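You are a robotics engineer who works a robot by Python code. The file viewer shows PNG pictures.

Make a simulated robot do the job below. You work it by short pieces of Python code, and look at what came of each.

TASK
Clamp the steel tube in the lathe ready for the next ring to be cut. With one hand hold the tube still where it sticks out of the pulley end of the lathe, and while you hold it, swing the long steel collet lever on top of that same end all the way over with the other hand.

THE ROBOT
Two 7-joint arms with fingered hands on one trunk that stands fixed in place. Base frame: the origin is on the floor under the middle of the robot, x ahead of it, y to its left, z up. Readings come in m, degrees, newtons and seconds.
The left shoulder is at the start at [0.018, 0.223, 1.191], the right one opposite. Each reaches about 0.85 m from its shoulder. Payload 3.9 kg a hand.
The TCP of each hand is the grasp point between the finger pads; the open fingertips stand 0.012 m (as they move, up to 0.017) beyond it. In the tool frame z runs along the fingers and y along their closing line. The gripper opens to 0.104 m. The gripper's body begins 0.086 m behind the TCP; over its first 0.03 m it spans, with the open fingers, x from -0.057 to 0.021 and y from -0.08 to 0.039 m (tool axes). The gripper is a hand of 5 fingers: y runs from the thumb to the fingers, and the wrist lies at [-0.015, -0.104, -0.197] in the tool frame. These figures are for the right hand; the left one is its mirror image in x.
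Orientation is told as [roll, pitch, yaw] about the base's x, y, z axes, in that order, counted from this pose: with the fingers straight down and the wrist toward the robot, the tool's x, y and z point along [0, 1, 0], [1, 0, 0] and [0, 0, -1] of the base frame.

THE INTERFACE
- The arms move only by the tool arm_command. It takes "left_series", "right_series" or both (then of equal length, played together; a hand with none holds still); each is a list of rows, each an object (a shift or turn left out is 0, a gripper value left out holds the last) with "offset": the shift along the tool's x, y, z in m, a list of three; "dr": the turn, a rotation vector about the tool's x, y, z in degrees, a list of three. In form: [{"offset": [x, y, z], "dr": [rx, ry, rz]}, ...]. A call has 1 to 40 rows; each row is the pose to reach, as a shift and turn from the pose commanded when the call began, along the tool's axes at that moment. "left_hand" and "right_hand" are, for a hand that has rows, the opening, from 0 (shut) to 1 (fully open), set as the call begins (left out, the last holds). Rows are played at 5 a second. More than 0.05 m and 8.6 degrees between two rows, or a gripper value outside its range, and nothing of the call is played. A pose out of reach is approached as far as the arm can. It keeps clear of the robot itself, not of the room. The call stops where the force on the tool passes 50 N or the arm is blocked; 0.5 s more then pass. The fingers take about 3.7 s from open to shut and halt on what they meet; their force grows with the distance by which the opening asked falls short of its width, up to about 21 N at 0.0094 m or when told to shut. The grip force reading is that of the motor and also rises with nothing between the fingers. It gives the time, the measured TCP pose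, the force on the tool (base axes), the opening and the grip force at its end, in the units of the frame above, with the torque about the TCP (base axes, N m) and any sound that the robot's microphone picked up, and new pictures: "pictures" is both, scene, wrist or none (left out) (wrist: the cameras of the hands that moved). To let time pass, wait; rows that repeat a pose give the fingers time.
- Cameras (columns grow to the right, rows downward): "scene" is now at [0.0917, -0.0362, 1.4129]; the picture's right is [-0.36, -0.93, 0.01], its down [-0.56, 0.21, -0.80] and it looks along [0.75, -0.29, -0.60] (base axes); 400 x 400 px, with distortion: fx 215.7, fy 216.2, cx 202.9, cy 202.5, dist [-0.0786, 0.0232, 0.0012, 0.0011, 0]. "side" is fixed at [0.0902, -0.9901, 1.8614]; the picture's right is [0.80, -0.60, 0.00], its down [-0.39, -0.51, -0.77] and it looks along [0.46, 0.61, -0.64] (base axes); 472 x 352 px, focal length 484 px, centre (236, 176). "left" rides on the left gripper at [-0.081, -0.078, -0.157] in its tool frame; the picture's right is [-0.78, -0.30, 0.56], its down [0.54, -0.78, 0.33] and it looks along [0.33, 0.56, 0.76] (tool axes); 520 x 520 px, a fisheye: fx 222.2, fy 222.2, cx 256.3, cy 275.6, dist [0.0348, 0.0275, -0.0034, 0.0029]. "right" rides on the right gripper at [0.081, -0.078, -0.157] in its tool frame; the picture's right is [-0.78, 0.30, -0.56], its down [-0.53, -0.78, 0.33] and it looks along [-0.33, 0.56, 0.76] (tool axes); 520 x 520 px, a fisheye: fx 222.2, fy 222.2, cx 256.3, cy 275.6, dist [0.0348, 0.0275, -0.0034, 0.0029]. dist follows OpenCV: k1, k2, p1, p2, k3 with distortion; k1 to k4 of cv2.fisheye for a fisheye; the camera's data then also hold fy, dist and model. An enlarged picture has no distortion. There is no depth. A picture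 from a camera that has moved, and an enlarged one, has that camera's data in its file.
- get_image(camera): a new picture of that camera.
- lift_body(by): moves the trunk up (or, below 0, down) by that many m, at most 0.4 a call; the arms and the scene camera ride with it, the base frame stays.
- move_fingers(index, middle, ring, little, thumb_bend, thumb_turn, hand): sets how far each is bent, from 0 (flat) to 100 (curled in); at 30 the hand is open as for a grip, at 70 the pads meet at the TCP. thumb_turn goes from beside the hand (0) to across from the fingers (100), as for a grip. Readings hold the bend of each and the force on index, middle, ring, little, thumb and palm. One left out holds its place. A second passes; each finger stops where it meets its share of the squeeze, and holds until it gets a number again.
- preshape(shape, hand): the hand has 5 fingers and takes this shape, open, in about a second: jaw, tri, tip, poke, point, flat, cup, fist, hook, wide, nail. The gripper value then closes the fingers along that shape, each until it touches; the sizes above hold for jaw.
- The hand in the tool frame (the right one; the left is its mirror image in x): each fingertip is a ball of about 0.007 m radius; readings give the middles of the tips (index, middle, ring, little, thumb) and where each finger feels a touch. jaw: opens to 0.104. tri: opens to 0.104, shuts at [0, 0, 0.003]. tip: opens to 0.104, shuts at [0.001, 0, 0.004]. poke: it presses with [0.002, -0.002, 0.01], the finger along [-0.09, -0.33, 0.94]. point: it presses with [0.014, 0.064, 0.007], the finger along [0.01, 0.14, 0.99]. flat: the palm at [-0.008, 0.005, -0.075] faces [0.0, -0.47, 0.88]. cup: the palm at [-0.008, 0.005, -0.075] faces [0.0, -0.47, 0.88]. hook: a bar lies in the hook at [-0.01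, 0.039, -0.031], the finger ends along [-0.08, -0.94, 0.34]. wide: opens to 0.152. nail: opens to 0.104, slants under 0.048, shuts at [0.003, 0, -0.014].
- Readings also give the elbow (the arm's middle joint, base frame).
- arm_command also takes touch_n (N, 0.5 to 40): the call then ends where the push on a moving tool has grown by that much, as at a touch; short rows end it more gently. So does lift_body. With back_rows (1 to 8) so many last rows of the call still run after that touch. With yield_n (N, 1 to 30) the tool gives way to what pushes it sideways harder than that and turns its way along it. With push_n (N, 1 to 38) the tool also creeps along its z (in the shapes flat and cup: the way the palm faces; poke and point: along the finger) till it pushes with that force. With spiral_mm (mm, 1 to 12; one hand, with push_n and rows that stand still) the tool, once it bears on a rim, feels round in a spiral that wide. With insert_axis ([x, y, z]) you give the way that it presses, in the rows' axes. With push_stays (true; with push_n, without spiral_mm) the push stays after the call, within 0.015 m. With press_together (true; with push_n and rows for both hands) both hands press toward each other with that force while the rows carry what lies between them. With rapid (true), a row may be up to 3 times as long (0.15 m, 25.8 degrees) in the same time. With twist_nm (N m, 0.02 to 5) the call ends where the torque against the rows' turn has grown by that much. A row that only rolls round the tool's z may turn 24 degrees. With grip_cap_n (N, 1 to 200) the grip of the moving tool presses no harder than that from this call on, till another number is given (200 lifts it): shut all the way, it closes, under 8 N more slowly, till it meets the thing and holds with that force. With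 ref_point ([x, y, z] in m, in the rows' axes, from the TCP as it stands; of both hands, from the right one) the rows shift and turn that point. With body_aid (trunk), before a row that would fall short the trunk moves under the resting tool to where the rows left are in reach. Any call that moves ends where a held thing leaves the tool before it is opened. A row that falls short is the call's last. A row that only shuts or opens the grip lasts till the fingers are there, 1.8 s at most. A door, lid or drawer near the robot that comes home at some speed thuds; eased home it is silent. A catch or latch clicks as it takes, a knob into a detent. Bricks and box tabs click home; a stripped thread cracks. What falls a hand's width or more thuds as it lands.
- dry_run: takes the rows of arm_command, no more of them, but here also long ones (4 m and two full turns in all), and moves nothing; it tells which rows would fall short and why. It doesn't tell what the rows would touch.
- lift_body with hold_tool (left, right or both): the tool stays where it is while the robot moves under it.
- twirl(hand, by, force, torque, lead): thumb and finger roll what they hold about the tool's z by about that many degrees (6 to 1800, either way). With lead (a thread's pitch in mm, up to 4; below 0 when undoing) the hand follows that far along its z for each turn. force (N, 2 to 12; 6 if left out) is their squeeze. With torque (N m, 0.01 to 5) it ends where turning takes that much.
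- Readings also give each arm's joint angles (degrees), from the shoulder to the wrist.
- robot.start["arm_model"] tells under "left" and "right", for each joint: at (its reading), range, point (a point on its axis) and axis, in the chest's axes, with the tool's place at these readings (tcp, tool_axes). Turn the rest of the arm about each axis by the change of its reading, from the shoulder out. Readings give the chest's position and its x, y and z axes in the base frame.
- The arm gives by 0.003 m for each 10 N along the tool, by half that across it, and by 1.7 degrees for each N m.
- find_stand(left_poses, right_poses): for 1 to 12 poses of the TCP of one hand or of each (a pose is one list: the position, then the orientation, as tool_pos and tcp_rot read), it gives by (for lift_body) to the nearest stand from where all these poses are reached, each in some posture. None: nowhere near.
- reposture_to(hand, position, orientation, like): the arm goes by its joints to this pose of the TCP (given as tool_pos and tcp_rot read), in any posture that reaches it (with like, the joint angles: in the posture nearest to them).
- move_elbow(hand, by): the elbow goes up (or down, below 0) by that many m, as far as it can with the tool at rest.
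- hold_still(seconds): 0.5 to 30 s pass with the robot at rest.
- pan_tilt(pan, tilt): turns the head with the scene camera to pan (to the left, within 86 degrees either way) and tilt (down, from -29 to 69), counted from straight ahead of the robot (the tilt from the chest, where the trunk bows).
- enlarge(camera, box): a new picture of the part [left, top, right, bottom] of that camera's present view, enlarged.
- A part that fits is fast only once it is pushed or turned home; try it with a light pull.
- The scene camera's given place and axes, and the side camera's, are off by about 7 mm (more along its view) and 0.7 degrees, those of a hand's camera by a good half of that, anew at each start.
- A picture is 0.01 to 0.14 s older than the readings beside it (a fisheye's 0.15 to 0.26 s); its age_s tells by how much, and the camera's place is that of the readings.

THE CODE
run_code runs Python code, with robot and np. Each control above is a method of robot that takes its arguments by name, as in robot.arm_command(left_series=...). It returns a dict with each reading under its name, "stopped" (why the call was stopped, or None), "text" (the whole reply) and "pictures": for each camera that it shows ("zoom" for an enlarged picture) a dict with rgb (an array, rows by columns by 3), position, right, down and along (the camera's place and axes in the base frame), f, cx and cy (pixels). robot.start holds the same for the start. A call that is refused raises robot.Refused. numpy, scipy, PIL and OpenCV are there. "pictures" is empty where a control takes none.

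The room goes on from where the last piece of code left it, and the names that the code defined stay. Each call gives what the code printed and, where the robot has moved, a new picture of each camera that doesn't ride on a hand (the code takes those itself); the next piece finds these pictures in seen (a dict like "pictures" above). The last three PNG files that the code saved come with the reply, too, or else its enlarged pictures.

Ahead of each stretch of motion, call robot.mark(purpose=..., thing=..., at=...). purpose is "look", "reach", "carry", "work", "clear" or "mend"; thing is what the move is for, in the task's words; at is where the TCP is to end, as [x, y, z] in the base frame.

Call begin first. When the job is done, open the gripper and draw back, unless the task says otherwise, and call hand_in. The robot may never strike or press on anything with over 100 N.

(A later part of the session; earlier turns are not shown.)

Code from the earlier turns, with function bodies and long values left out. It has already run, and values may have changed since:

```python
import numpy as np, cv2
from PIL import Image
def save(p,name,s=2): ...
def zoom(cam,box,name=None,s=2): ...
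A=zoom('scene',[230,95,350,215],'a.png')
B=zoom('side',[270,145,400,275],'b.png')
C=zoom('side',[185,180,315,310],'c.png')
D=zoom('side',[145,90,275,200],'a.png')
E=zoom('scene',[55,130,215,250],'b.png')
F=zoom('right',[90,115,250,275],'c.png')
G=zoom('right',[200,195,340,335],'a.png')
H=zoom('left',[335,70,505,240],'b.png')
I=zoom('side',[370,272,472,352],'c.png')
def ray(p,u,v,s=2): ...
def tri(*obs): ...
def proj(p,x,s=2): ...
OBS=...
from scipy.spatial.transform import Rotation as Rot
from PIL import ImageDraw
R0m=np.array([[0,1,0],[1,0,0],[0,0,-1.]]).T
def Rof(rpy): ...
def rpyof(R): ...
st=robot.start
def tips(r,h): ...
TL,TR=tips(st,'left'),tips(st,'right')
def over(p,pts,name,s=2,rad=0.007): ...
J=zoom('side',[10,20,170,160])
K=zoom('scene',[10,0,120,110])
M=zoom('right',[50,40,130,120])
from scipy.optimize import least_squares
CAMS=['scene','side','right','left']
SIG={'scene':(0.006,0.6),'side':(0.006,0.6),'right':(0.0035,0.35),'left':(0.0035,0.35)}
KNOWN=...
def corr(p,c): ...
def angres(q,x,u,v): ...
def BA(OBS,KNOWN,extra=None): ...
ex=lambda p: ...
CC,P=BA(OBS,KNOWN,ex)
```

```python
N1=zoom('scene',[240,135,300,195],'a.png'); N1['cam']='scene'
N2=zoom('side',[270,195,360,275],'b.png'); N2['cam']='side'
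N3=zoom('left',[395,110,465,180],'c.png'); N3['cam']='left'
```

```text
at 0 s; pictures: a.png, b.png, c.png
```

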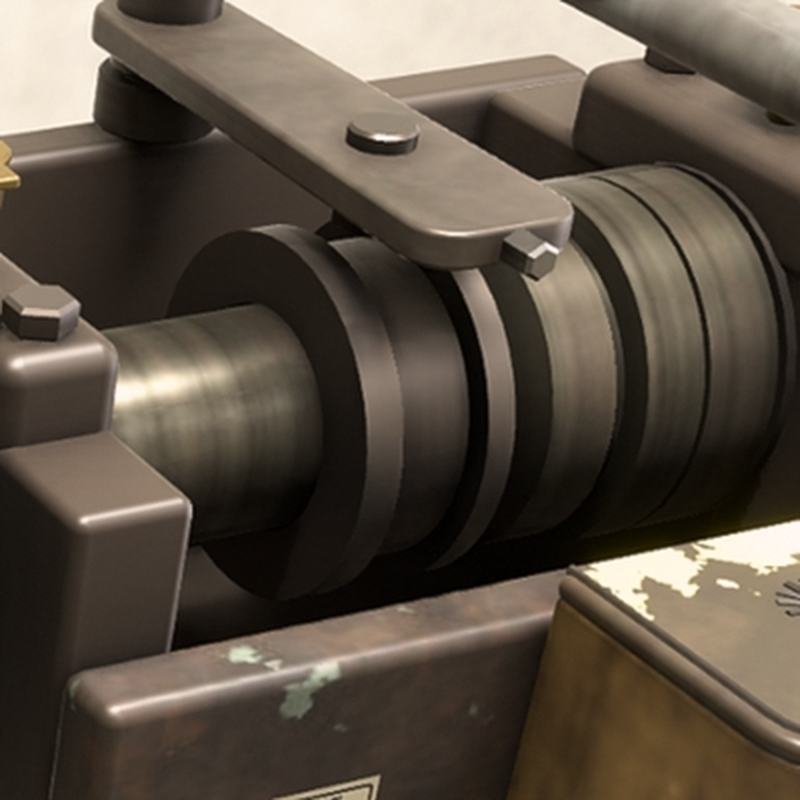

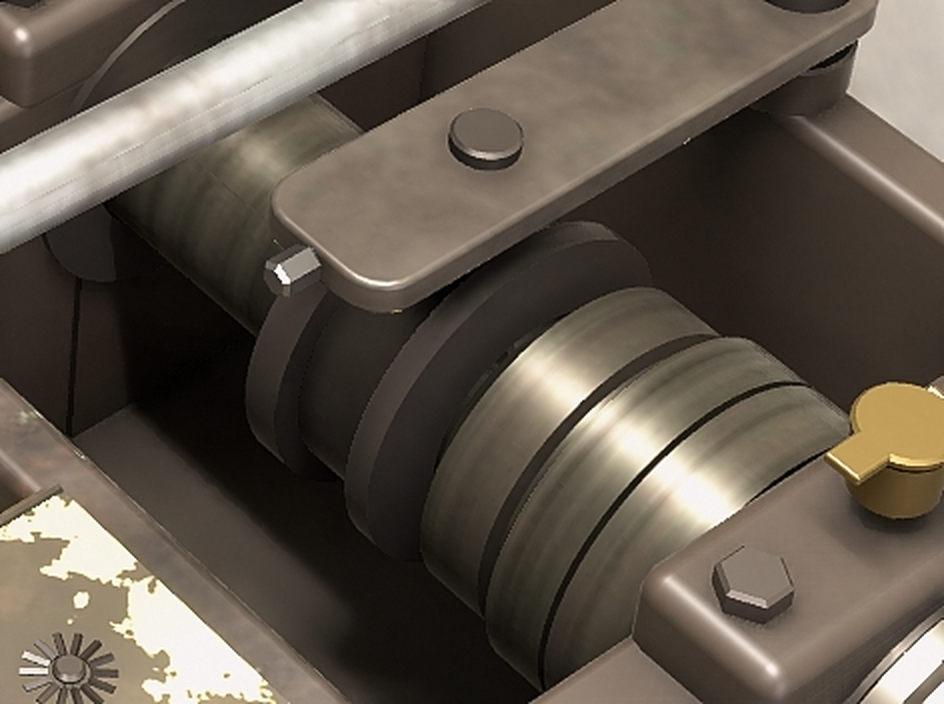

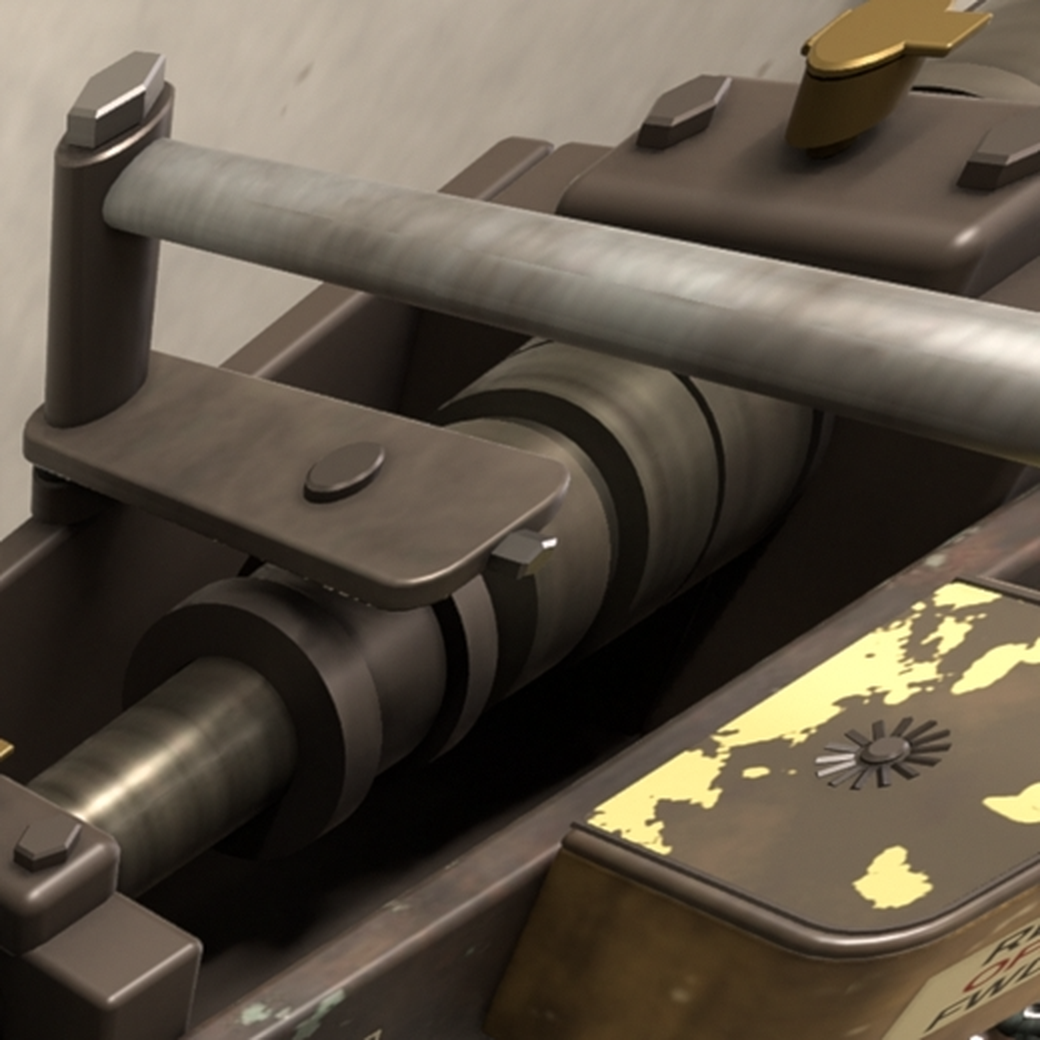

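```python
cz=lambda p: corr(p,CC[p['cam']])
def linedist(p,u,v,a,b):
    o,d=ray(cz(p),u,v); e=(b-a)/np.linalg.norm(b-a); n=np.cross(d,e); n/=np.linalg.norm(n); return (o-a)@n
PIV=np.array([P['post'][0],P['post'][1],P['lend'][2]])
print('tube',linedist(E,55,447,P['tin'],P['tend']),linedist(E,68,488,P['tin'],P['tend']),linedist(D,657,492,P['tin'],P['tend']),linedist(D,620,539,P['tin'],P['tend']))
print('lever',linedist(B,0,403,PIV,P['lend']),linedist(B,0,463,PIV,P['lend']),linedist(B,555,123,PIV,P['lend']),linedist(B,545,185,PIV,P['lend']))
from scipy.spatial.transform import Slerp
CMD={h:(np.array(st[h+'_tool_pos']),Rof(st[h+'_tcp_rot'])) for h in('left','right')}
def rows(h,poses):
    p0,Ra=CMD[h]
    return [{'offset':(Ra.T@(p-p0)).tolist(),'dr':Rot.from_matrix(Ra.T@R).as_rotvec(degrees=True).tolist()} for p,R in poses]
a0=np.degrees(np.arctan2(*(P['lend']-PIV)[[1,0]])); print(a0,np.linalg.norm(P['lend']-PIV))
RG=0.355
def leverpose(sw,t=25,deep=0.003):
    a=np.radians(a0-sw); R=Rof([0,-t,a0-90-sw])
    return PIV+RG*np.array([np.cos(a),np.sin(a),0])+deep*R[:,2],R
for t in (0,20,35,50):
    p,R=leverpose(0,t)
    ps=[(p-0.08*R[:,2],R),(p,R)]+[leverpose(s,t) for s in (10,20,30,40,50)]
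    print(t,robot.dry_run(right_series=rows('right',ps))['text'])
for t in (15,30,45):
  for y in (-0.1,-0.03):
    R=Rof([0,-t,0]); p=np.array([0.682,y,1.0575])
    print(t,y,robot.dry_run(left_series=rows('left',[(p-0.08*R[:,2],R),(p,R)]))['text'])
```

```text
tube 0.011236314758497257 -0.012811939176208093 0.014853931727679017 -0.009664553638758625
lever 0.00891905135912513 -0.009685096244058151 0.0077780124364471865 -0.01212061412665169
178.32652049251328 0.394615611382338
0 right hand would fall short: row 1, 2, 3, 4, 5, 6, 7 (row 1: joint 6, 7 at its end (1 is at the shoulder); short by 0.183 m and 62.0 degrees; another posture of the arm reaches the last pose; with body_aid the robot looks for a place from which the rows are in reach)
right fingertips at the last pose, as now bent (base frame): [[0.613, -0.171, 1.195], [0.624, -0.184, 1.194], [0.635, -0.197, 1.198], [0.642, -0.21, 1.217], [0.525, -0.248, 1.196]]
20 right hand would fall short: row 1, 2, 3, 4, 5, 6, 7 (row 1: joint 6, 7 at its end (1 is at the shoulder); short by 0.19 m and 62.0 degrees; another posture of the arm reaches the last pose; with body_aid the robot looks for a place from which the rows are in reach)
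right fingertips at the last pose, as now bent (base frame): [[0.612, -0.172, 1.216], [0.623, -0.184, 1.215], [0.633, -0.198, 1.219], [0.635, -0.215, 1.236], [0.529, -0.245, 1.177]]
35 right hand would fall short: row 1, 2, 3, 4, 5, 6, 7 (row 1: joint 7 at its end (1 is at the shoulder); short by 0.199 m and 64.0 degrees; another posture of the arm reaches the last pose; with body_aid the robot looks for a place from which the rows are in reach)
right fingertips at the last pose, as now bent (base frame): [[0.607, -0.175, 1.23], [0.619, -0.188, 1.23], [0.628, -0.203, 1.233], [0.627, -0.222, 1.247], [0.535, -0.24, 1.163]]
50 right hand would fall short: row 1, 2, 3, 4, 5, 6, 7 (row 1: joint 7 at its end (1 is at the shoulder); short by 0.22 m and 70.0 degrees; another posture of the arm reaches the last pose; with body_aid the robot looks for a place from which the rows are in reach)
right fingertips at the last pose, as now bent (base frame): [[0.6, -0.181, 1.242], [0.612, -0.193, 1.242], [0.62, -0.209, 1.245], [0.617, -0.23, 1.255], [0.544, -0.233, 1.153]]
15 -0.1 every row is in reach
left fingertips at the last pose, as now bent (base frame): [[0.74, -0.105, 1.069], [0.742, -0.088, 1.068], [0.742, -0.071, 1.073], [0.734, -0.056, 1.09], [0.627, -0.099, 1.04]]
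15 -0.03 every row is in reach
left fingertips at the last pose, as now bent (base frame): [[0.74, -0.035, 1.069], [0.742, -0.018, 1.068], [0.742, -0.001, 1.072], [0.734, 0.014, 1.09], [0.627, -0.029, 1.04]]
30 -0.1 every row is in reach
left fingertips at the last pose, as now bent (base frame): [[0.735, -0.105, 1.083], [0.737, -0.088, 1.083], [0.736, -0.071, 1.087], [0.723, -0.056, 1.102], [0.633, -0.099, 1.026]]
30 -0.03 every row is in reach
left fingertips at the last pose, as now bent (base frame): [[0.735, -0.035, 1.083], [0.737, -0.018, 1.083], [0.736, -0.001, 1.087], [0.723, 0.014, 1.102], [0.633, -0.029, 1.026]]
45 -0.1 every row is in reach
left fingertips at the last pose, as now bent (base frame): [[0.727, -0.105, 1.096], [0.728, -0.088, 1.096], [0.726, -0.071, 1.099], [0.71, -0.056, 1.111], [0.643, -0.099, 1.014]]
45 -0.03 every row is in reach
left fingertips at the last pose, as now bent (base frame): [[0.727, -0.035, 1.096], [0.728, -0.018, 1.096], [0.726, -0.001, 1.099], [0.71, 0.014, 1.111], [0.643, -0.029, 1.014]]
at 0 s; pictures: scene, side
```

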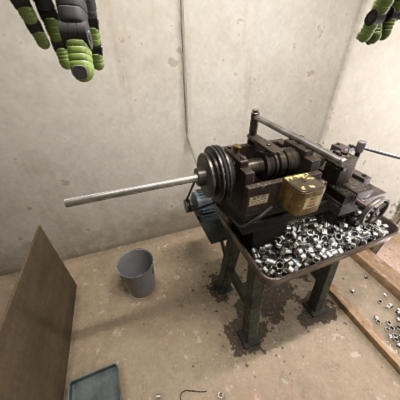

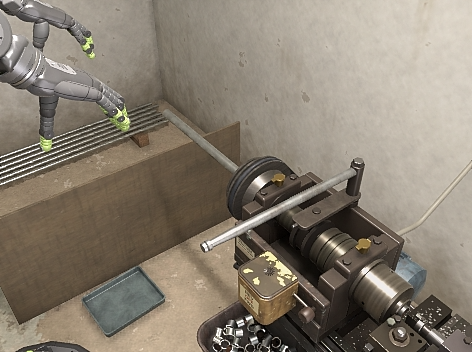

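```python
AM=st['arm_model']; CHp=np.array(st['chest position']); CHR=np.array(st['chest axes']).T
def fk(h,q,full=False):
    m=AM[h]; R=np.eye(3); t=np.zeros(3); pts=[]
    for i in range(7):
        p=np.array(m['point'][i]); a=np.array(m['axis'][i]); a=a/np.linalg.norm(a)
        pts.append(CHp+CHR@(R@p+t))
        Ri=Rot.from_rotvec(a*np.radians(q[i]-m['at'][i])).as_matrix()
        t=t+R@(p-Ri@p); R=R@Ri
    pos=CHp+CHR@(R@np.array(m['tcp'])+t); Rt=CHR@R@np.array(m['tool_axes']).T
    return (pos,Rt,pts) if full else (pos,Rt)
for h in ('left','right'):
    p,R,pts=fk(h,st[h+'_joint angles'],True); print(p,rpyof(R),pts[3],pts[5])
def ik(h,p,R,q0,w=1e-4):
    rg=np.array(AM[h]['range']); q0=np.clip(q0,rg[:,0]+1,rg[:,1]-1)
    def f(q):
        a,b=fk(h,q); return np.concatenate([(a-p)*10,Rot.from_matrix(b@R.T).as_rotvec()*3,(q-q0)*w])
    s=least_squares(f,q0,bounds=(rg[:,0],rg[:,1]),max_nfev=60); return s.x,np.linalg.norm(s.fun[:6])
rng=np.random.default_rng(0); rg=np.array(AM['right']['range'])
for t in (0,30):
    p,R=leverpose(0,t); print('t',t)
    for k in range(14):
        q0=np.array(st['right_joint angles']) if k==0 else rng.uniform(rg[:,0],rg[:,1])
        q,e=ik('right',p,R,q0)
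        if e<0.01: print(q.round(),fk('right',q,True)[2][3])
```

```text
[ 0.3674 -0.0174  1.396 ] [-0.1284 -0.1009 -0.0345] [0.2025 0.2631 1.4589] [ 0.2626 -0.0019  1.593 ]
[ 0.2789 -0.3323  1.4249] [ 0.0057 -0.0061 -0.0248] [-0.0447 -0.4355  1.4322] [ 0.1744 -0.3472  1.6221]
t 0
[ 139.   51. -147.   44.  -22.  108.   81.] [ 0.1737 -0.4706  1.3368]
[ 139.   28.  147.   44. -146. -111. -126.] [ 0.2219 -0.3844  1.3893]
[ 135.   23.  133.   44. -132. -115. -131.] [ 0.2422 -0.364   1.3828]
[-49. 124.  57.  44. -38. 112.  88.] [ 0.1761 -0.4841  1.3079]
[ 123.   58. -105.   44.  -48.  115.   92.] [ 0.1817 -0.489   1.2873]
[ -38.  147.  -19.   44. -159. -108. -120.] [ 0.2044 -0.4058  1.3878]
[ 124.   58. -105.   43.  132. -115.  -88.] [ 0.1817 -0.4889  1.2874]
[ 124.   58. -105.   43.  132. -115.  -88.] [ 0.1817 -0.4889  1.2874]
[-37. 142.  -5.  44.   8. 106.  66.] [ 0.1903 -0.427   1.3795]
[-50. 124.  59.  44. -39. 112.  88.] [ 0.1764 -0.4847  1.3059]
t 30
at 0 s; pictures: none, as the robot has not moved
```

```python
def leverpose(sw,t=0,s=30,deep=0.005,rg=None):
    # fingers on the right (-y) of the lever; t: tilt about the lever (+ = fingers point right), s: fingers lean forward along it
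    a=np.radians(a0-sw); Rz=Rot.from_euler('z',a0-180-sw,degrees=True).as_matrix()
    R=Rz@Rot.from_euler('x',-t,degrees=True).as_matrix()@Rot.from_euler('y',-s,degrees=True).as_matrix()@Rof([0,0,-90])
    dn=Rz@Rot.from_euler('x',-t,degrees=True).as_matrix()@np.array([0,0,-1.])
    return PIV+(rg or RG)*np.array([np.cos(a),np.sin(a),0])+deep*dn,R
RG=0.335
for t in (-30,-15,0):
  for s in (15,30,45):
    p,R=leverpose(0,t,s)
    ps=[(p+[0,0,0.07],R),(p,R)]+[leverpose(w,t,s) for w in (10,20,30,40,50)]
    print(t,s,robot.dry_run(right_series=rows('right',ps))['text'].split('\n')[0])
    q=np.array(st['right_joint angles']); p0,Ra=CMD['right']; sl=Slerp([0,1],Rot.from_matrix([Ra,R]))
    for u in np.linspace(0.2,1,5): q,e=ik('right',p0+(ps[0][0]-p0)*u,sl(u).as_matrix(),q)
    out=[]
    for pp,RR in ps[1:]: q,e=ik('right',pp,RR,q); out.append(q.round())
    print('   ',out[0],out[3],out[5],fk('right',out[3],True)[2][3],fk('right',out[3],True)[2][5])
```

```text
-30 15 right hand would fall short: row 7 (row 7: joint 2, 6 at its end (1 is at the shoulder); short by 0.044 m and 8.0 degrees; another posture of the arm reaches the last pose; with body_aid the robot looks for a place from which the rows are in reach)
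    [-11. 140.  -2.  81. -46.  71. -85.] [-27. 147.  32.  86. -56.  84. -25.] [-65. 147.  90.  73. -88. 112.   7.] [ 0.1662 -0.3914  1.429 ] [ 0.4478 -0.2804  1.4136]
-30 30 right hand would fall short: row 7 (row 7: joint 2, 6 at its end (1 is at the shoulder); short by 0.047 m and 8.0 degrees; another posture of the arm reaches the last pose; with body_aid the robot looks for a place from which the rows are in reach)
    [ -1. 139.  -8.  95. -53.  55. -70.] [-24. 147.  32.  97. -68.  78.  -5.] [-66. 147.  90.  81. -97. 113.  19.] [ 0.1535 -0.3914  1.4365] [ 0.4166 -0.2478  1.3917]
-30 45 right hand would fall short: row 7 (row 7: joint 2, 6 at its end (1 is at the shoulder); short by 0.056 m and 10.0 degrees; another posture of the arm reaches the last pose; with body_aid the robot looks for a place from which the rows are in reach)
    [  6. 141. -16. 108. -65.  39. -49.] [-25. 147.  35. 106. -82.  79.  17.] [ -66.  147.   86.   88. -105.  115.   30.] [ 0.1574 -0.3907  1.4348] [ 0.3918 -0.2133  1.3609]
-15 15 right hand would fall short: row 6, 7 (row 6: joint 2, 6 at its end (1 is at the shoulder); short by 0.037 m and 6.0 degrees; another posture of the arm reaches the last pose; with body_aid the robot looks for a place from which the rows are in reach)
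    [-10. 144.   0.  89. -60.  68. -75.] [-40. 147.  50.  80. -72. 104. -21.] [-62. 147.  81.  74. -84. 115.   4.] [ 0.2146 -0.3875  1.394 ] [ 0.4778 -0.2378  1.4057]
-15 30 right hand would fall short: row 6, 7 (row 6: joint 2, 6 at its end (1 is at the shoulder); short by 0.029 m and 5.0 degrees; another posture of the arm reaches the last pose; with body_aid the robot looks for a place from which the rows are in reach)
    [ -2. 145.  -7. 102. -68.  52. -58.] [-36. 147.  47.  92. -79.  98.  -5.] [-62. 147.  80.  82. -93. 115.  13.] [ 0.2003 -0.3881  1.4065] [ 0.4425 -0.2075  1.3825]
-15 45 right hand would fall short: row 6, 7 (row 6: joint 2, 6 at its end (1 is at the shoulder); short by 0.032 m and 5.0 degrees; another posture of the arm reaches the last pose; with body_aid the robot looks for a place from which the rows are in reach)
    [  5. 141. -11. 113. -90.  44. -33.] [-37. 147.  48. 102. -90.  99.  12.] [ -61.  147.   77.   88. -102.  115.   22.] [ 0.2039 -0.3879  1.4036] [ 0.4139 -0.1774  1.345 ]
0 15 right hand would fall short: row 5, 6, 7 (row 5: joint 2, 6 at its end (1 is at the shoulder); short by 0.031 m and 5.0 degrees; no clear posture reaches the last pose from here; it does with the tool turned by [18.0, -23.0, 8.0] degrees about the base axes; with body_aid the robot looks for a place from which the rows are in reach)
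    [-12. 144.   6.  97. -79.  74. -62.] [-46. 147.  57.  82. -82. 115. -22.] [-57. 147.  70.  77. -81. 115.  -0.] [ 0.234  -0.3863  1.3743] [ 0.4814 -0.2114  1.3815]
0 30 right hand would fall short: row 5, 6, 7 (row 5: joint 2, 6 at its end (1 is at the shoulder); short by 0.013 m and 2.0 degrees; the last pose is in reach with the trunk moved by 0.05 m; with body_aid the robot looks for a place from which the rows are in reach)
    [ -4. 144.  -2. 109. -89.  60. -45.] [-47. 147.  59.  90. -91. 115.  -9.] [-57. 147.  70.  84. -91. 115.   7.] [ 0.2369 -0.386   1.371 ] [ 0.4585 -0.1795  1.3588]
0 45 right hand would fall short: row 5, 6, 7 (row 5: joint 2, 6 at its end (1 is at the shoulder); short by 0.008 m and 1.0 degrees; another posture of the arm reaches the last pose; with body_aid the robot looks for a place from which the rows are in reach)
    [   2.  136.   -4.  119. -111.   60.  -24.] [ -47.  147.   58.  100. -100.  115.    5.] [ -58.  147.   68.   90. -102.  115.   13.] [ 0.237  -0.3861  1.3707] [ 0.4264 -0.154   1.3249]
at 0 s; pictures: scene, side
```

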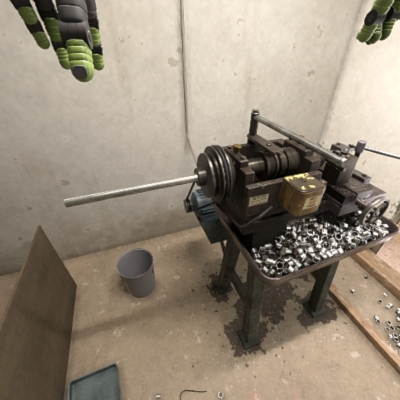

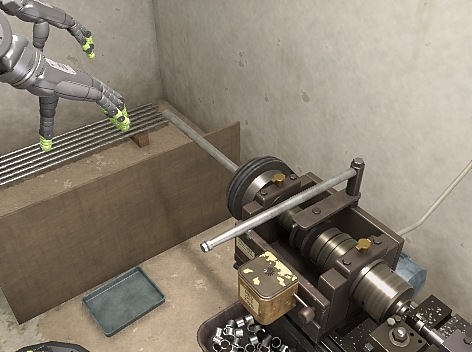

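```python
T_,S_=-35,22
RG=0.335
pR,RR=leverpose(0,T_,S_)
RL=Rof([0,-30,0]); pL=np.array([0.682,-0.045,1.0575])+0.003*RL[:,2]
preR=pR-0.065*RR[:,2]; preL=pL-0.065*RL[:,2]
def ease(n): 
    u=np.arange(1,n+1)/n; return u*u*(3-2*u)
def path(h,p1,R1,n,via=None):
    p0,Ra=CMD[h]; sl=Slerp([0,1],Rot.from_matrix([Ra,R1])); via=(p0+p1)/2 if via is None else via
    return [((1-u)**2*p0+2*u*(1-u)*via+u*u*p1,sl(u).as_matrix()) for u in ease(n)]
PL=path('left',preL,RL,20,preL-0.13*RL[:,2]); PR=path('right',preR,RR,20,preR-0.09*RR[:,2])
for h,PP in(('left',PL),('right',PR)):
    Q=[CMD[h]]+PP
    print(max(np.linalg.norm(a[0]-b[0]) for a,b in zip(Q,Q[1:])),max(np.degrees(Rot.from_matrix(a[1].T@b[1]).magnitude()) for a,b in zip(Q,Q[1:])))
ext=[(pR,RR)]+[leverpose(w,T_,S_) for w in (5,10,15,20,25,30,35,40,45)]
print(robot.dry_run(left_series=rows('left',PL+[(pL,RL)]*len(ext)),right_series=rows('right',PR+ext))['text'])
print(preL,preR,rpyof(RR))
```

```text
0.03233891693199682 2.235025000000002
0.027494085725930043 7.823563804477525
every row is in reach
left fingertips at the last pose, as now bent (base frame): [[0.737, -0.05, 1.081], [0.738, -0.033, 1.08], [0.737, -0.016, 1.084], [0.725, -0.001, 1.099], [0.635, -0.044, 1.023]]
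right fingertips at the last pose, as now bent (base frame): [[0.534, -0.282, 1.164], [0.526, -0.268, 1.157], [0.515, -0.255, 1.155], [0.497, -0.243, 1.166], [0.6, -0.211, 1.23]]
[ 0.651  -0.045   1.1112] [ 0.4305 -0.5132  1.2461] [ 22.      35.     -91.6735]
at 0 s; pictures: scene, side
```

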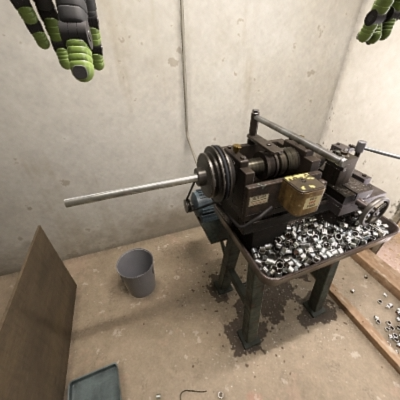

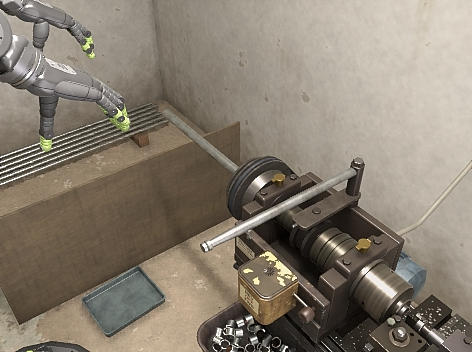

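```python
def show(r,hs=('left','right')):
    print('stopped',r['stopped'],'clock',r['clock'])
    for h in hs:
        for k in ('tool_pos','tcp_rot','force','moment','opening','grip_force','finger forces','fingertips','joint angles'): print(' ',h,k,r[h+'_'+k])
    for k in r:
        if k not in st: print(' ',k,r[k])
def go(L=None,Rr=None,**kw):
    a={}
    if L: a['left_series']=rows('left',L)
    if Rr: a['right_series']=rows('right',Rr)
    r=robot.arm_command(**a,**kw)
    for h,PP in(('left',L),('right',Rr)):
        if PP: CMD[h]=PP[-1] if not r['stopped'] else (np.array(r[h+'_tool_pos']),Rof(r[h+'_tcp_rot']))
    return r
robot.mark(purpose='reach',thing='steel tube',at=preL.tolist())
r1=go(PL,PR,left_hand=0.62,right_hand=0.6,pictures='wrist'); show(r1)
save(r1['pictures']['left'],'a.png'); save(r1['pictures']['right'],'b.png')
```

```text
stopped None clock 5.2
  left tool_pos [0.6523, -0.0444, 1.1103]
  left tcp_rot [0.1, -29.6, -0.2]
  left force [-0.6, 0.4, -0.4]
  left moment [0.0, 0.0, 0.02]
  left opening 0.0645
  left grip_force 0.0
  left finger forces [0.0, 0.1, 0.0, 0.1, 0.1, 0.0]
  left fingertips [[-0.0055, 0.0393, 0.0035], [0.0115, 0.0387, 0.0042], [0.0272, 0.0396, 0.0004], [0.0428, 0.0421, -0.0121], [0.0003, -0.0406, 0.0031]]
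  left joint angles [113.3, 5.1, -114.1, 79.1, -135.3, 61.7, -83.9]
  right tool_pos [0.4319, -0.5118, 1.246]
  right tcp_rot [22.1, 34.9, -91.5]
  right force [0.1, 0.1, 1.1]
  right moment [0.01, 0.02, -0.04]
  right opening 0.0627
  right grip_force 0.0
  right finger forces [0.1, 0.0, 0.0, 0.0, 0.0, 0.0]
  right fingertips [[0.0055, 0.0382, 0.0048], [-0.0106, 0.0387, 0.0035], [-0.0272, 0.0387, 0.0], [-0.0429, 0.0409, -0.012], [-0.0001, -0.0393, 0.0028]]
  right joint angles [-1.4, 127.8, 6.8, 78.7, -56.2, 81.6, -80.5]
  left joints allow a turn about the tool's z of [50.0, -70.0]
  right joints allow a turn about the tool's z of [50.0, -90.0]
at 5 s; pictures: scene, side, a.png, b.png
```

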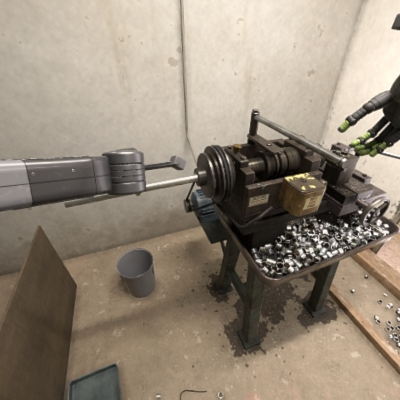

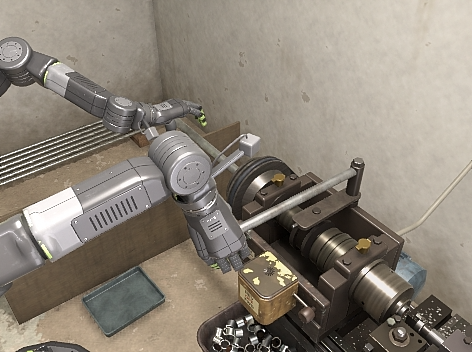

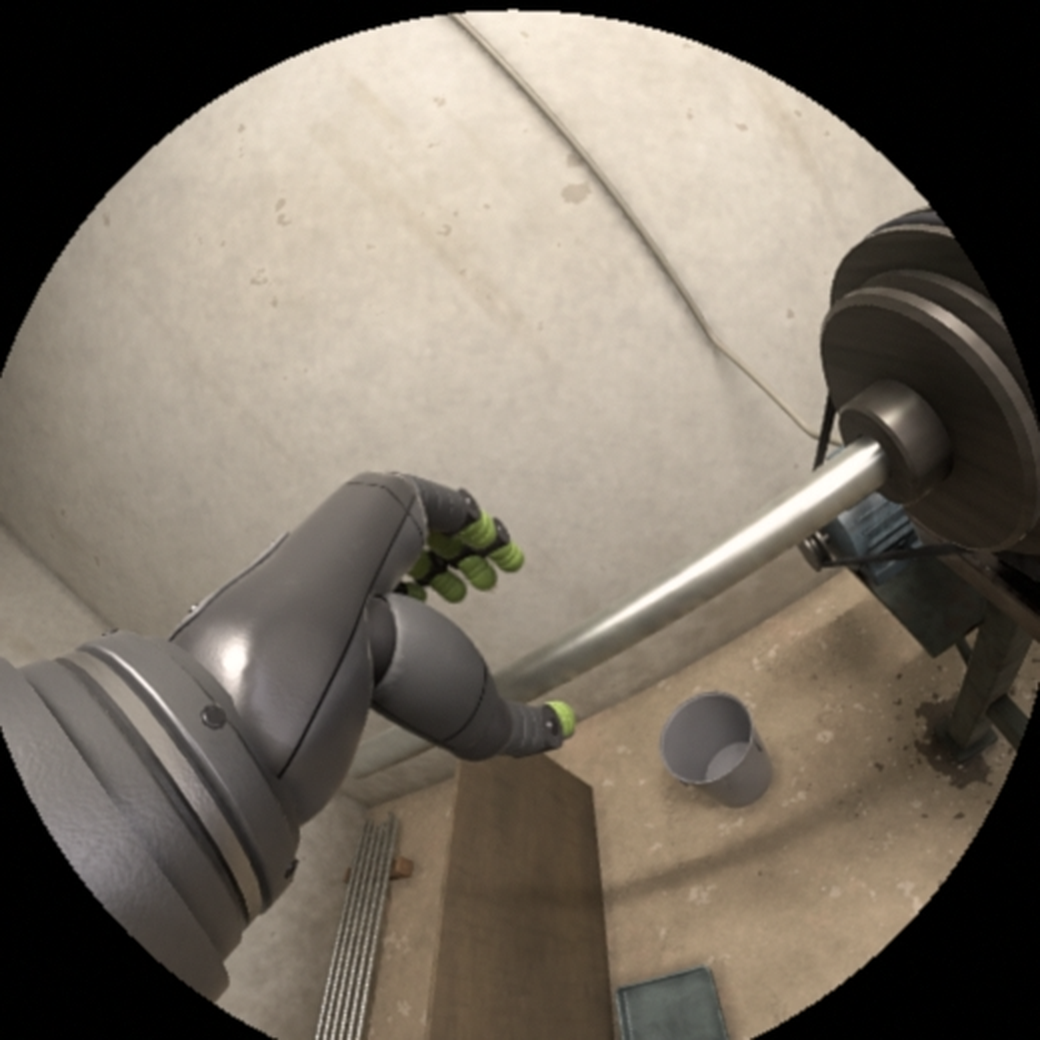

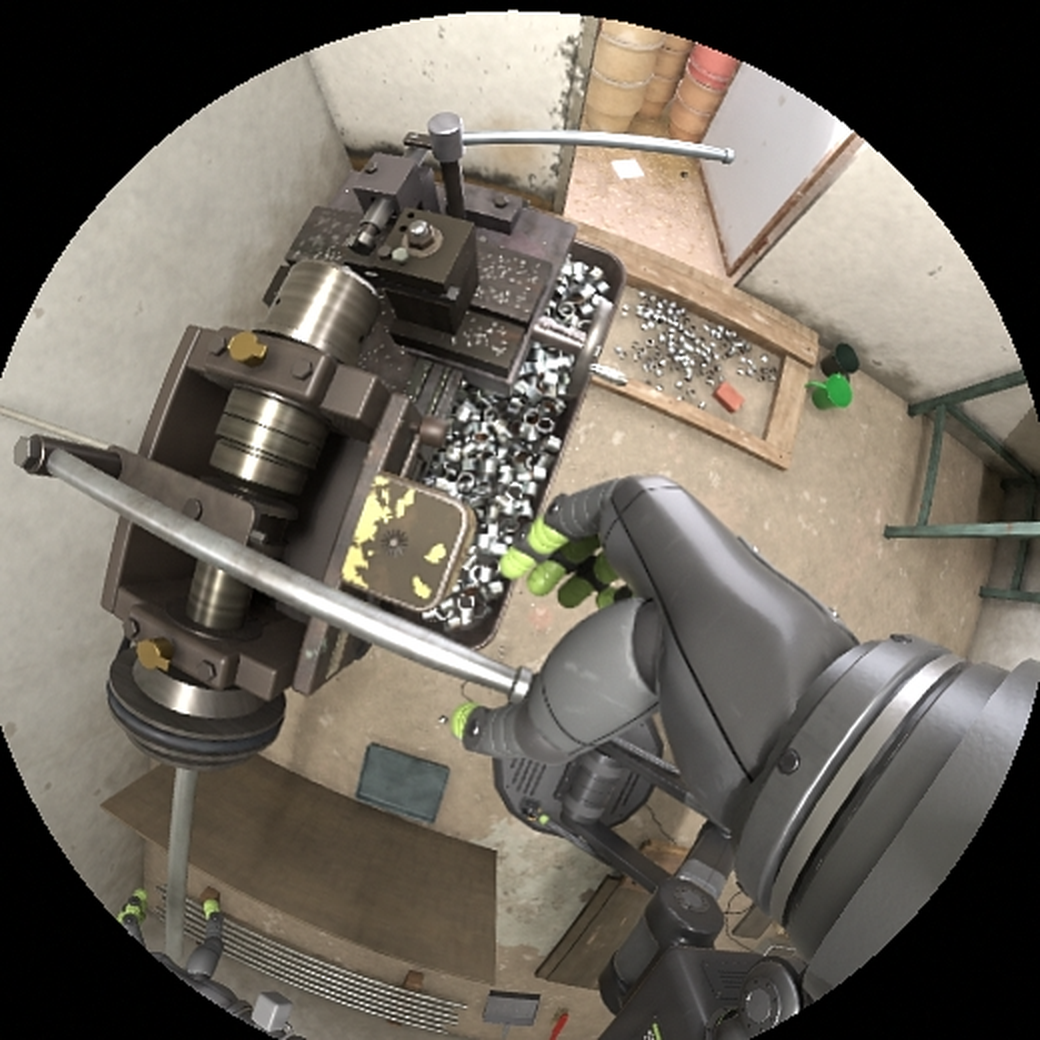

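```python
Q1=zoom('left',[240,190,470,420]); Q1['cam']='left'
Q2=zoom('right',[150,240,310,400]); Q2['cam']='right'
Q3=zoom('right',[60,150,250,340]); Q3['cam']='right'
tubepts=[np.array([0.682,y,1.0575]) for y in (-0.231,-0.15,-0.1,-0.045)]
over(cz(Q1),tubepts,'a.png',rad=0.012)
levpts=[PIV+(P['lend']-PIV)*u for u in (0.6,0.7,0.85,1)]
over(cz(Q2),levpts+[P['star']]+list(tips(r1,'right')),'b.png',rad=0.0095)
over(cz(Q3),[P[k] for k in ('oil1','oil2','pin','star','bolt1')],'c.png',rad=0.004)
```

```text
at 5 s; pictures: a.png, b.png, c.png
```

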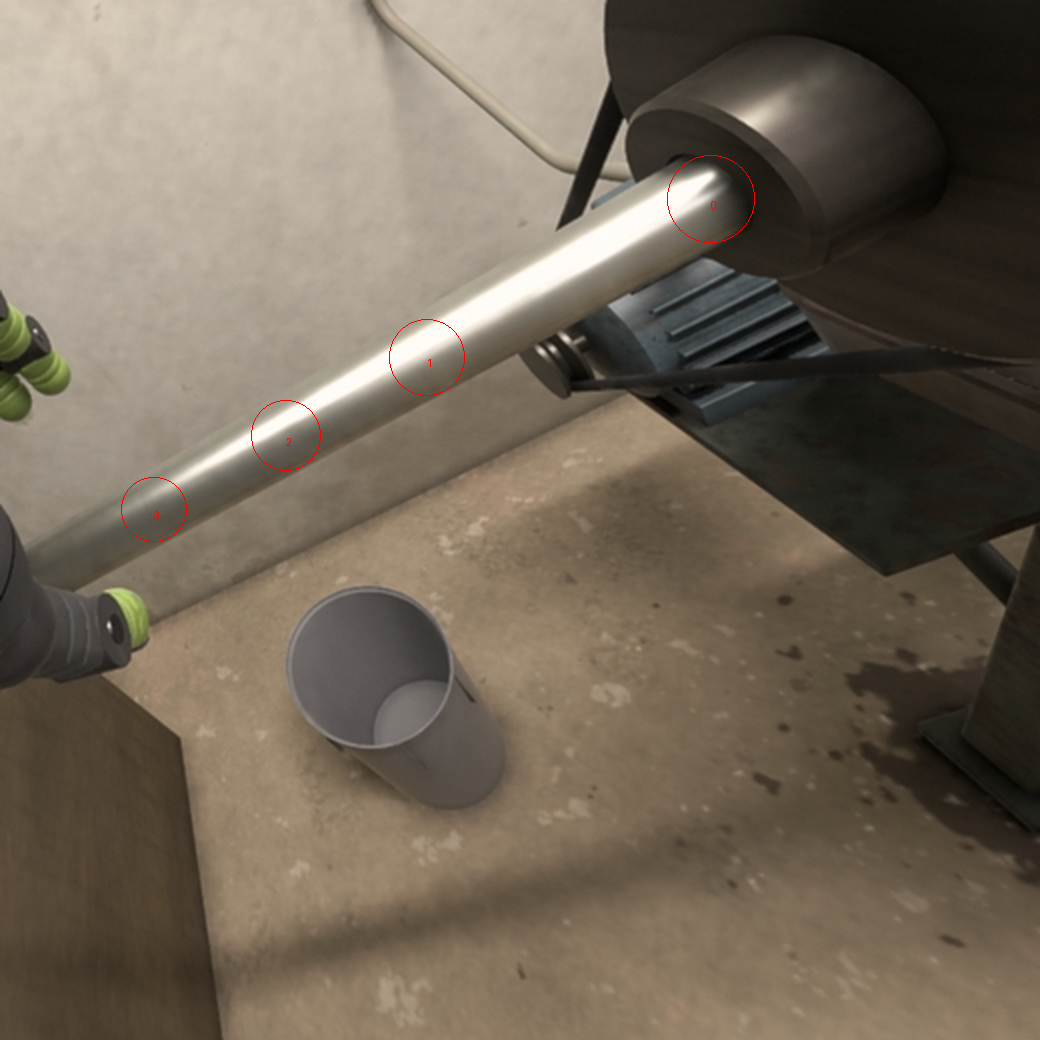

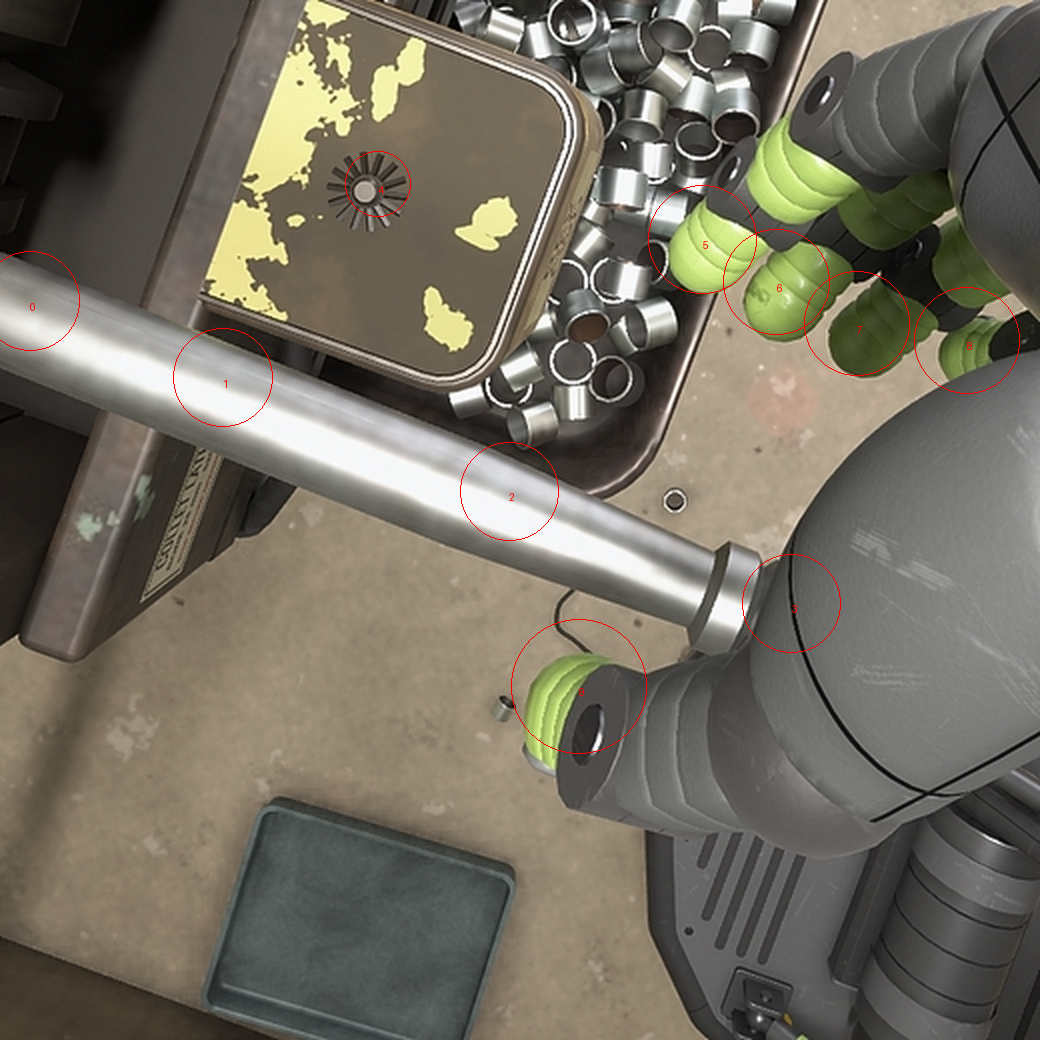

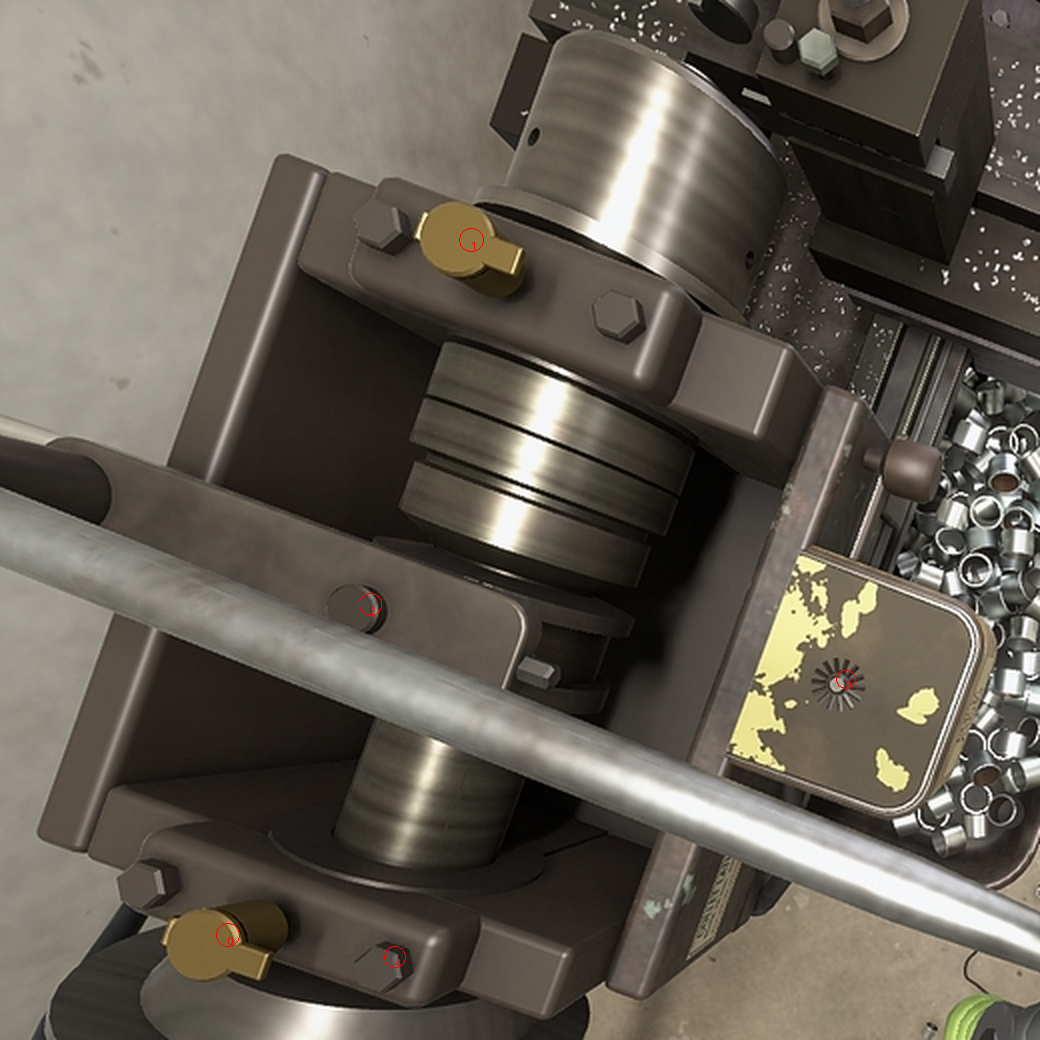

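```python
OBS2={k:list(v) for k,v in OBS.items()}
OBS2['oil1'].append((Q3,202,946)); OBS2['oil2'].append((Q3,457,240)); OBS2['pin'].append((Q3,353,609)); OBS2['star'].append((Q2,365,191)); OBS2['bolt1'].append((Q3,379,967)); OBS2['tin'].append((Q1,709,198))
OBS2['tmid']=[]
del OBS2['tmid']
TR1=tips(r1,'right'); TL1=tips(r1,'left')
KN2=KNOWN+[(Q2,TR1[0],706,254),(Q2,TR1[1],781,301),(Q2,TR1[2],865,338),(Q1,TL1[0],48,372)]
ex=lambda p:[(p['oil1'][2]-p['oil2'][2])/0.001,(p['tin'][2]-p['tend'][2])/0.002]
CC,P=BA(OBS2,KN2,ex)
PIV=np.array([P['post'][0],P['post'][1],P['lend'][2]])
print('tube',[round(linedist(Q1,u,v,P['tin'],P['tend']),4) for u,v in((139,477),(170,540),(558,232),(583,322))])
print('lever',[round(linedist(Q2,u,v,PIV,P['lend']),4) for u,v in((0,252),(0,369),(530,457),(490,558))])
```

```text
cost 13.745476763584925 188
scene [-0.0023 -0.0068  0.019   0.1598 -1.0563 -0.063 ]
side [-0.0014 -0.0005  0.0051  0.3591 -0.0194 -0.2509]
right [-0.0001 -0.0025 -0.0039  0.2445  0.4664 -0.1375]
left [-0.0019  0.0002 -0.003   0.0759  0.07   -0.1102]
post [ 0.792  -0.4903  1.2263] [0.0023 0.0011 0.0018] [0.0003 0.0004 0.0007 0.0003]
lend [ 0.3987 -0.4795  1.2022] [0.001  0.0009 0.0017] [0.0001 0.0001 0.0002]
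pin [ 0.6844 -0.4885  1.1398] [0.0017 0.0007 0.0018] [0.0006 0.0003 0.0008 0.0002 0.0002]
oil1 [ 0.6834 -0.3656  1.1515] [0.0016 0.0008 0.0016] [0.0002 0.0004 0.0004 0.0009 0.0008]
oil2 [ 0.6842 -0.62    1.1514] [0.0018 0.0009 0.0018] [0.0001 0.0001 0.0002]
bolt1 [ 0.6398 -0.3657  1.1299] [0.0015 0.0007 0.0016] [0.0003 0.0008 0.0002 0.0006 0.0001]
star [ 0.5305 -0.5176  1.0786] [0.0012 0.0006 0.002 ] [0.0002 0.0002 0.0004 0.0005 0.0001]
tend [0.6839 0.1577 1.0597] [0.0044 0.0033 0.0031] [0.0002 0.0004 0.0002]
tin [ 0.6832 -0.2305  1.0598] [0.0034 0.0017 0.0029] [0.0008 0.0014 0.0008 0.0002]
board [1.2555 0.5315 0.608 ] [0.0167 0.0144 0.0153] [0.0001 0.0001]
tube [np.float64(0.0118), np.float64(-0.0134), np.float64(0.0124), np.float64(-0.0134)]
lever [np.float64(-0.0098), np.float64(0.01), np.float64(-0.0107), np.float64(0.0093)]
at 5 s; pictures: none, as the robot has not moved
```

```python
a0=np.degrees(np.arctan2(*(P['lend']-PIV)[[1,0]]))
pL=np.array([0.6838,-0.045,1.0598])+0.002*RL[:,2]
robot.mark(purpose='reach',thing='steel tube',at=pL.tolist())
r2=go(path('left',pL,RL,7),left_hand=0.44); show(r2,['left'])
if not r2['stopped'] and np.linalg.norm(r2['left_force'])<3:
    r3=go([(pL,RL)],left_hand=0.0,pictures='wrist'); show(r3,['left'])
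    zoom('left',[200,250,340,390],'a.png')
    I2=zoom('side',[370,272,472,352],'b.png')
```

```text
stopped None clock 7.0
  left tool_pos [0.6859, -0.0427, 1.0579]
  left tcp_rot [0.0, -30.0, -0.2]
  left force [0.8, -0.4, 0.8]
  left moment [0.01, -0.02, 0.0]
  left opening 0.0457
  left grip_force 0.2
  left finger forces [0.0, 0.1, 0.0, 0.0, 0.0, 0.0]
  left fingertips [[-0.0057, 0.0295, 0.0045], [0.0108, 0.0299, 0.0037], [0.0273, 0.0317, -0.0001], [0.0424, 0.0324, -0.0119], [-0.0005, -0.0321, 0.0035]]
  left joint angles [106.1, 2.0, -116.8, 69.9, -140.4, 56.1, -82.5]
  left joints allow a turn about the tool's z of [40.0, -60.0]
stopped None clock 8.9
  left tool_pos [0.6863, -0.0426, 1.0575]
  left tcp_rot [0.4, -29.9, -0.5]
  left force [1.8, 0.6, 0.7]
  left moment [0.19, 0.01, -0.05]
  left opening 0.0146
  left grip_force 21.2
  left finger forces [11.3, 4.8, 3.1, 2.9, 19.5, 0.0]
  left fingertips [[-0.0069, 0.0141, 0.004], [0.011, 0.0151, 0.0035], [0.0275, 0.0154, -0.0007], [0.0421, 0.0124, -0.0119], [-0.0009, -0.0177, 0.0031]]
  left joint angles [106.2, 2.0, -116.9, 69.9, -140.4, 56.1, -82.7]
  left_mean force [0.82, 0.11, 0.1]
  left_touch [[-0.0078, 0.0099, 0.0033], [0.0109, 0.0098, 0.002], [0.0283, 0.0106, -0.0014], [0.0435, 0.0093, -0.01], [-0.0001, -0.0137, 0.001]]
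  right_mean force [-0.09, 0.15, 0.07]
  left joints allow a turn about the tool's z of [40.0, -60.0]
at 9 s; pictures: scene, side, a.png, b.png
```

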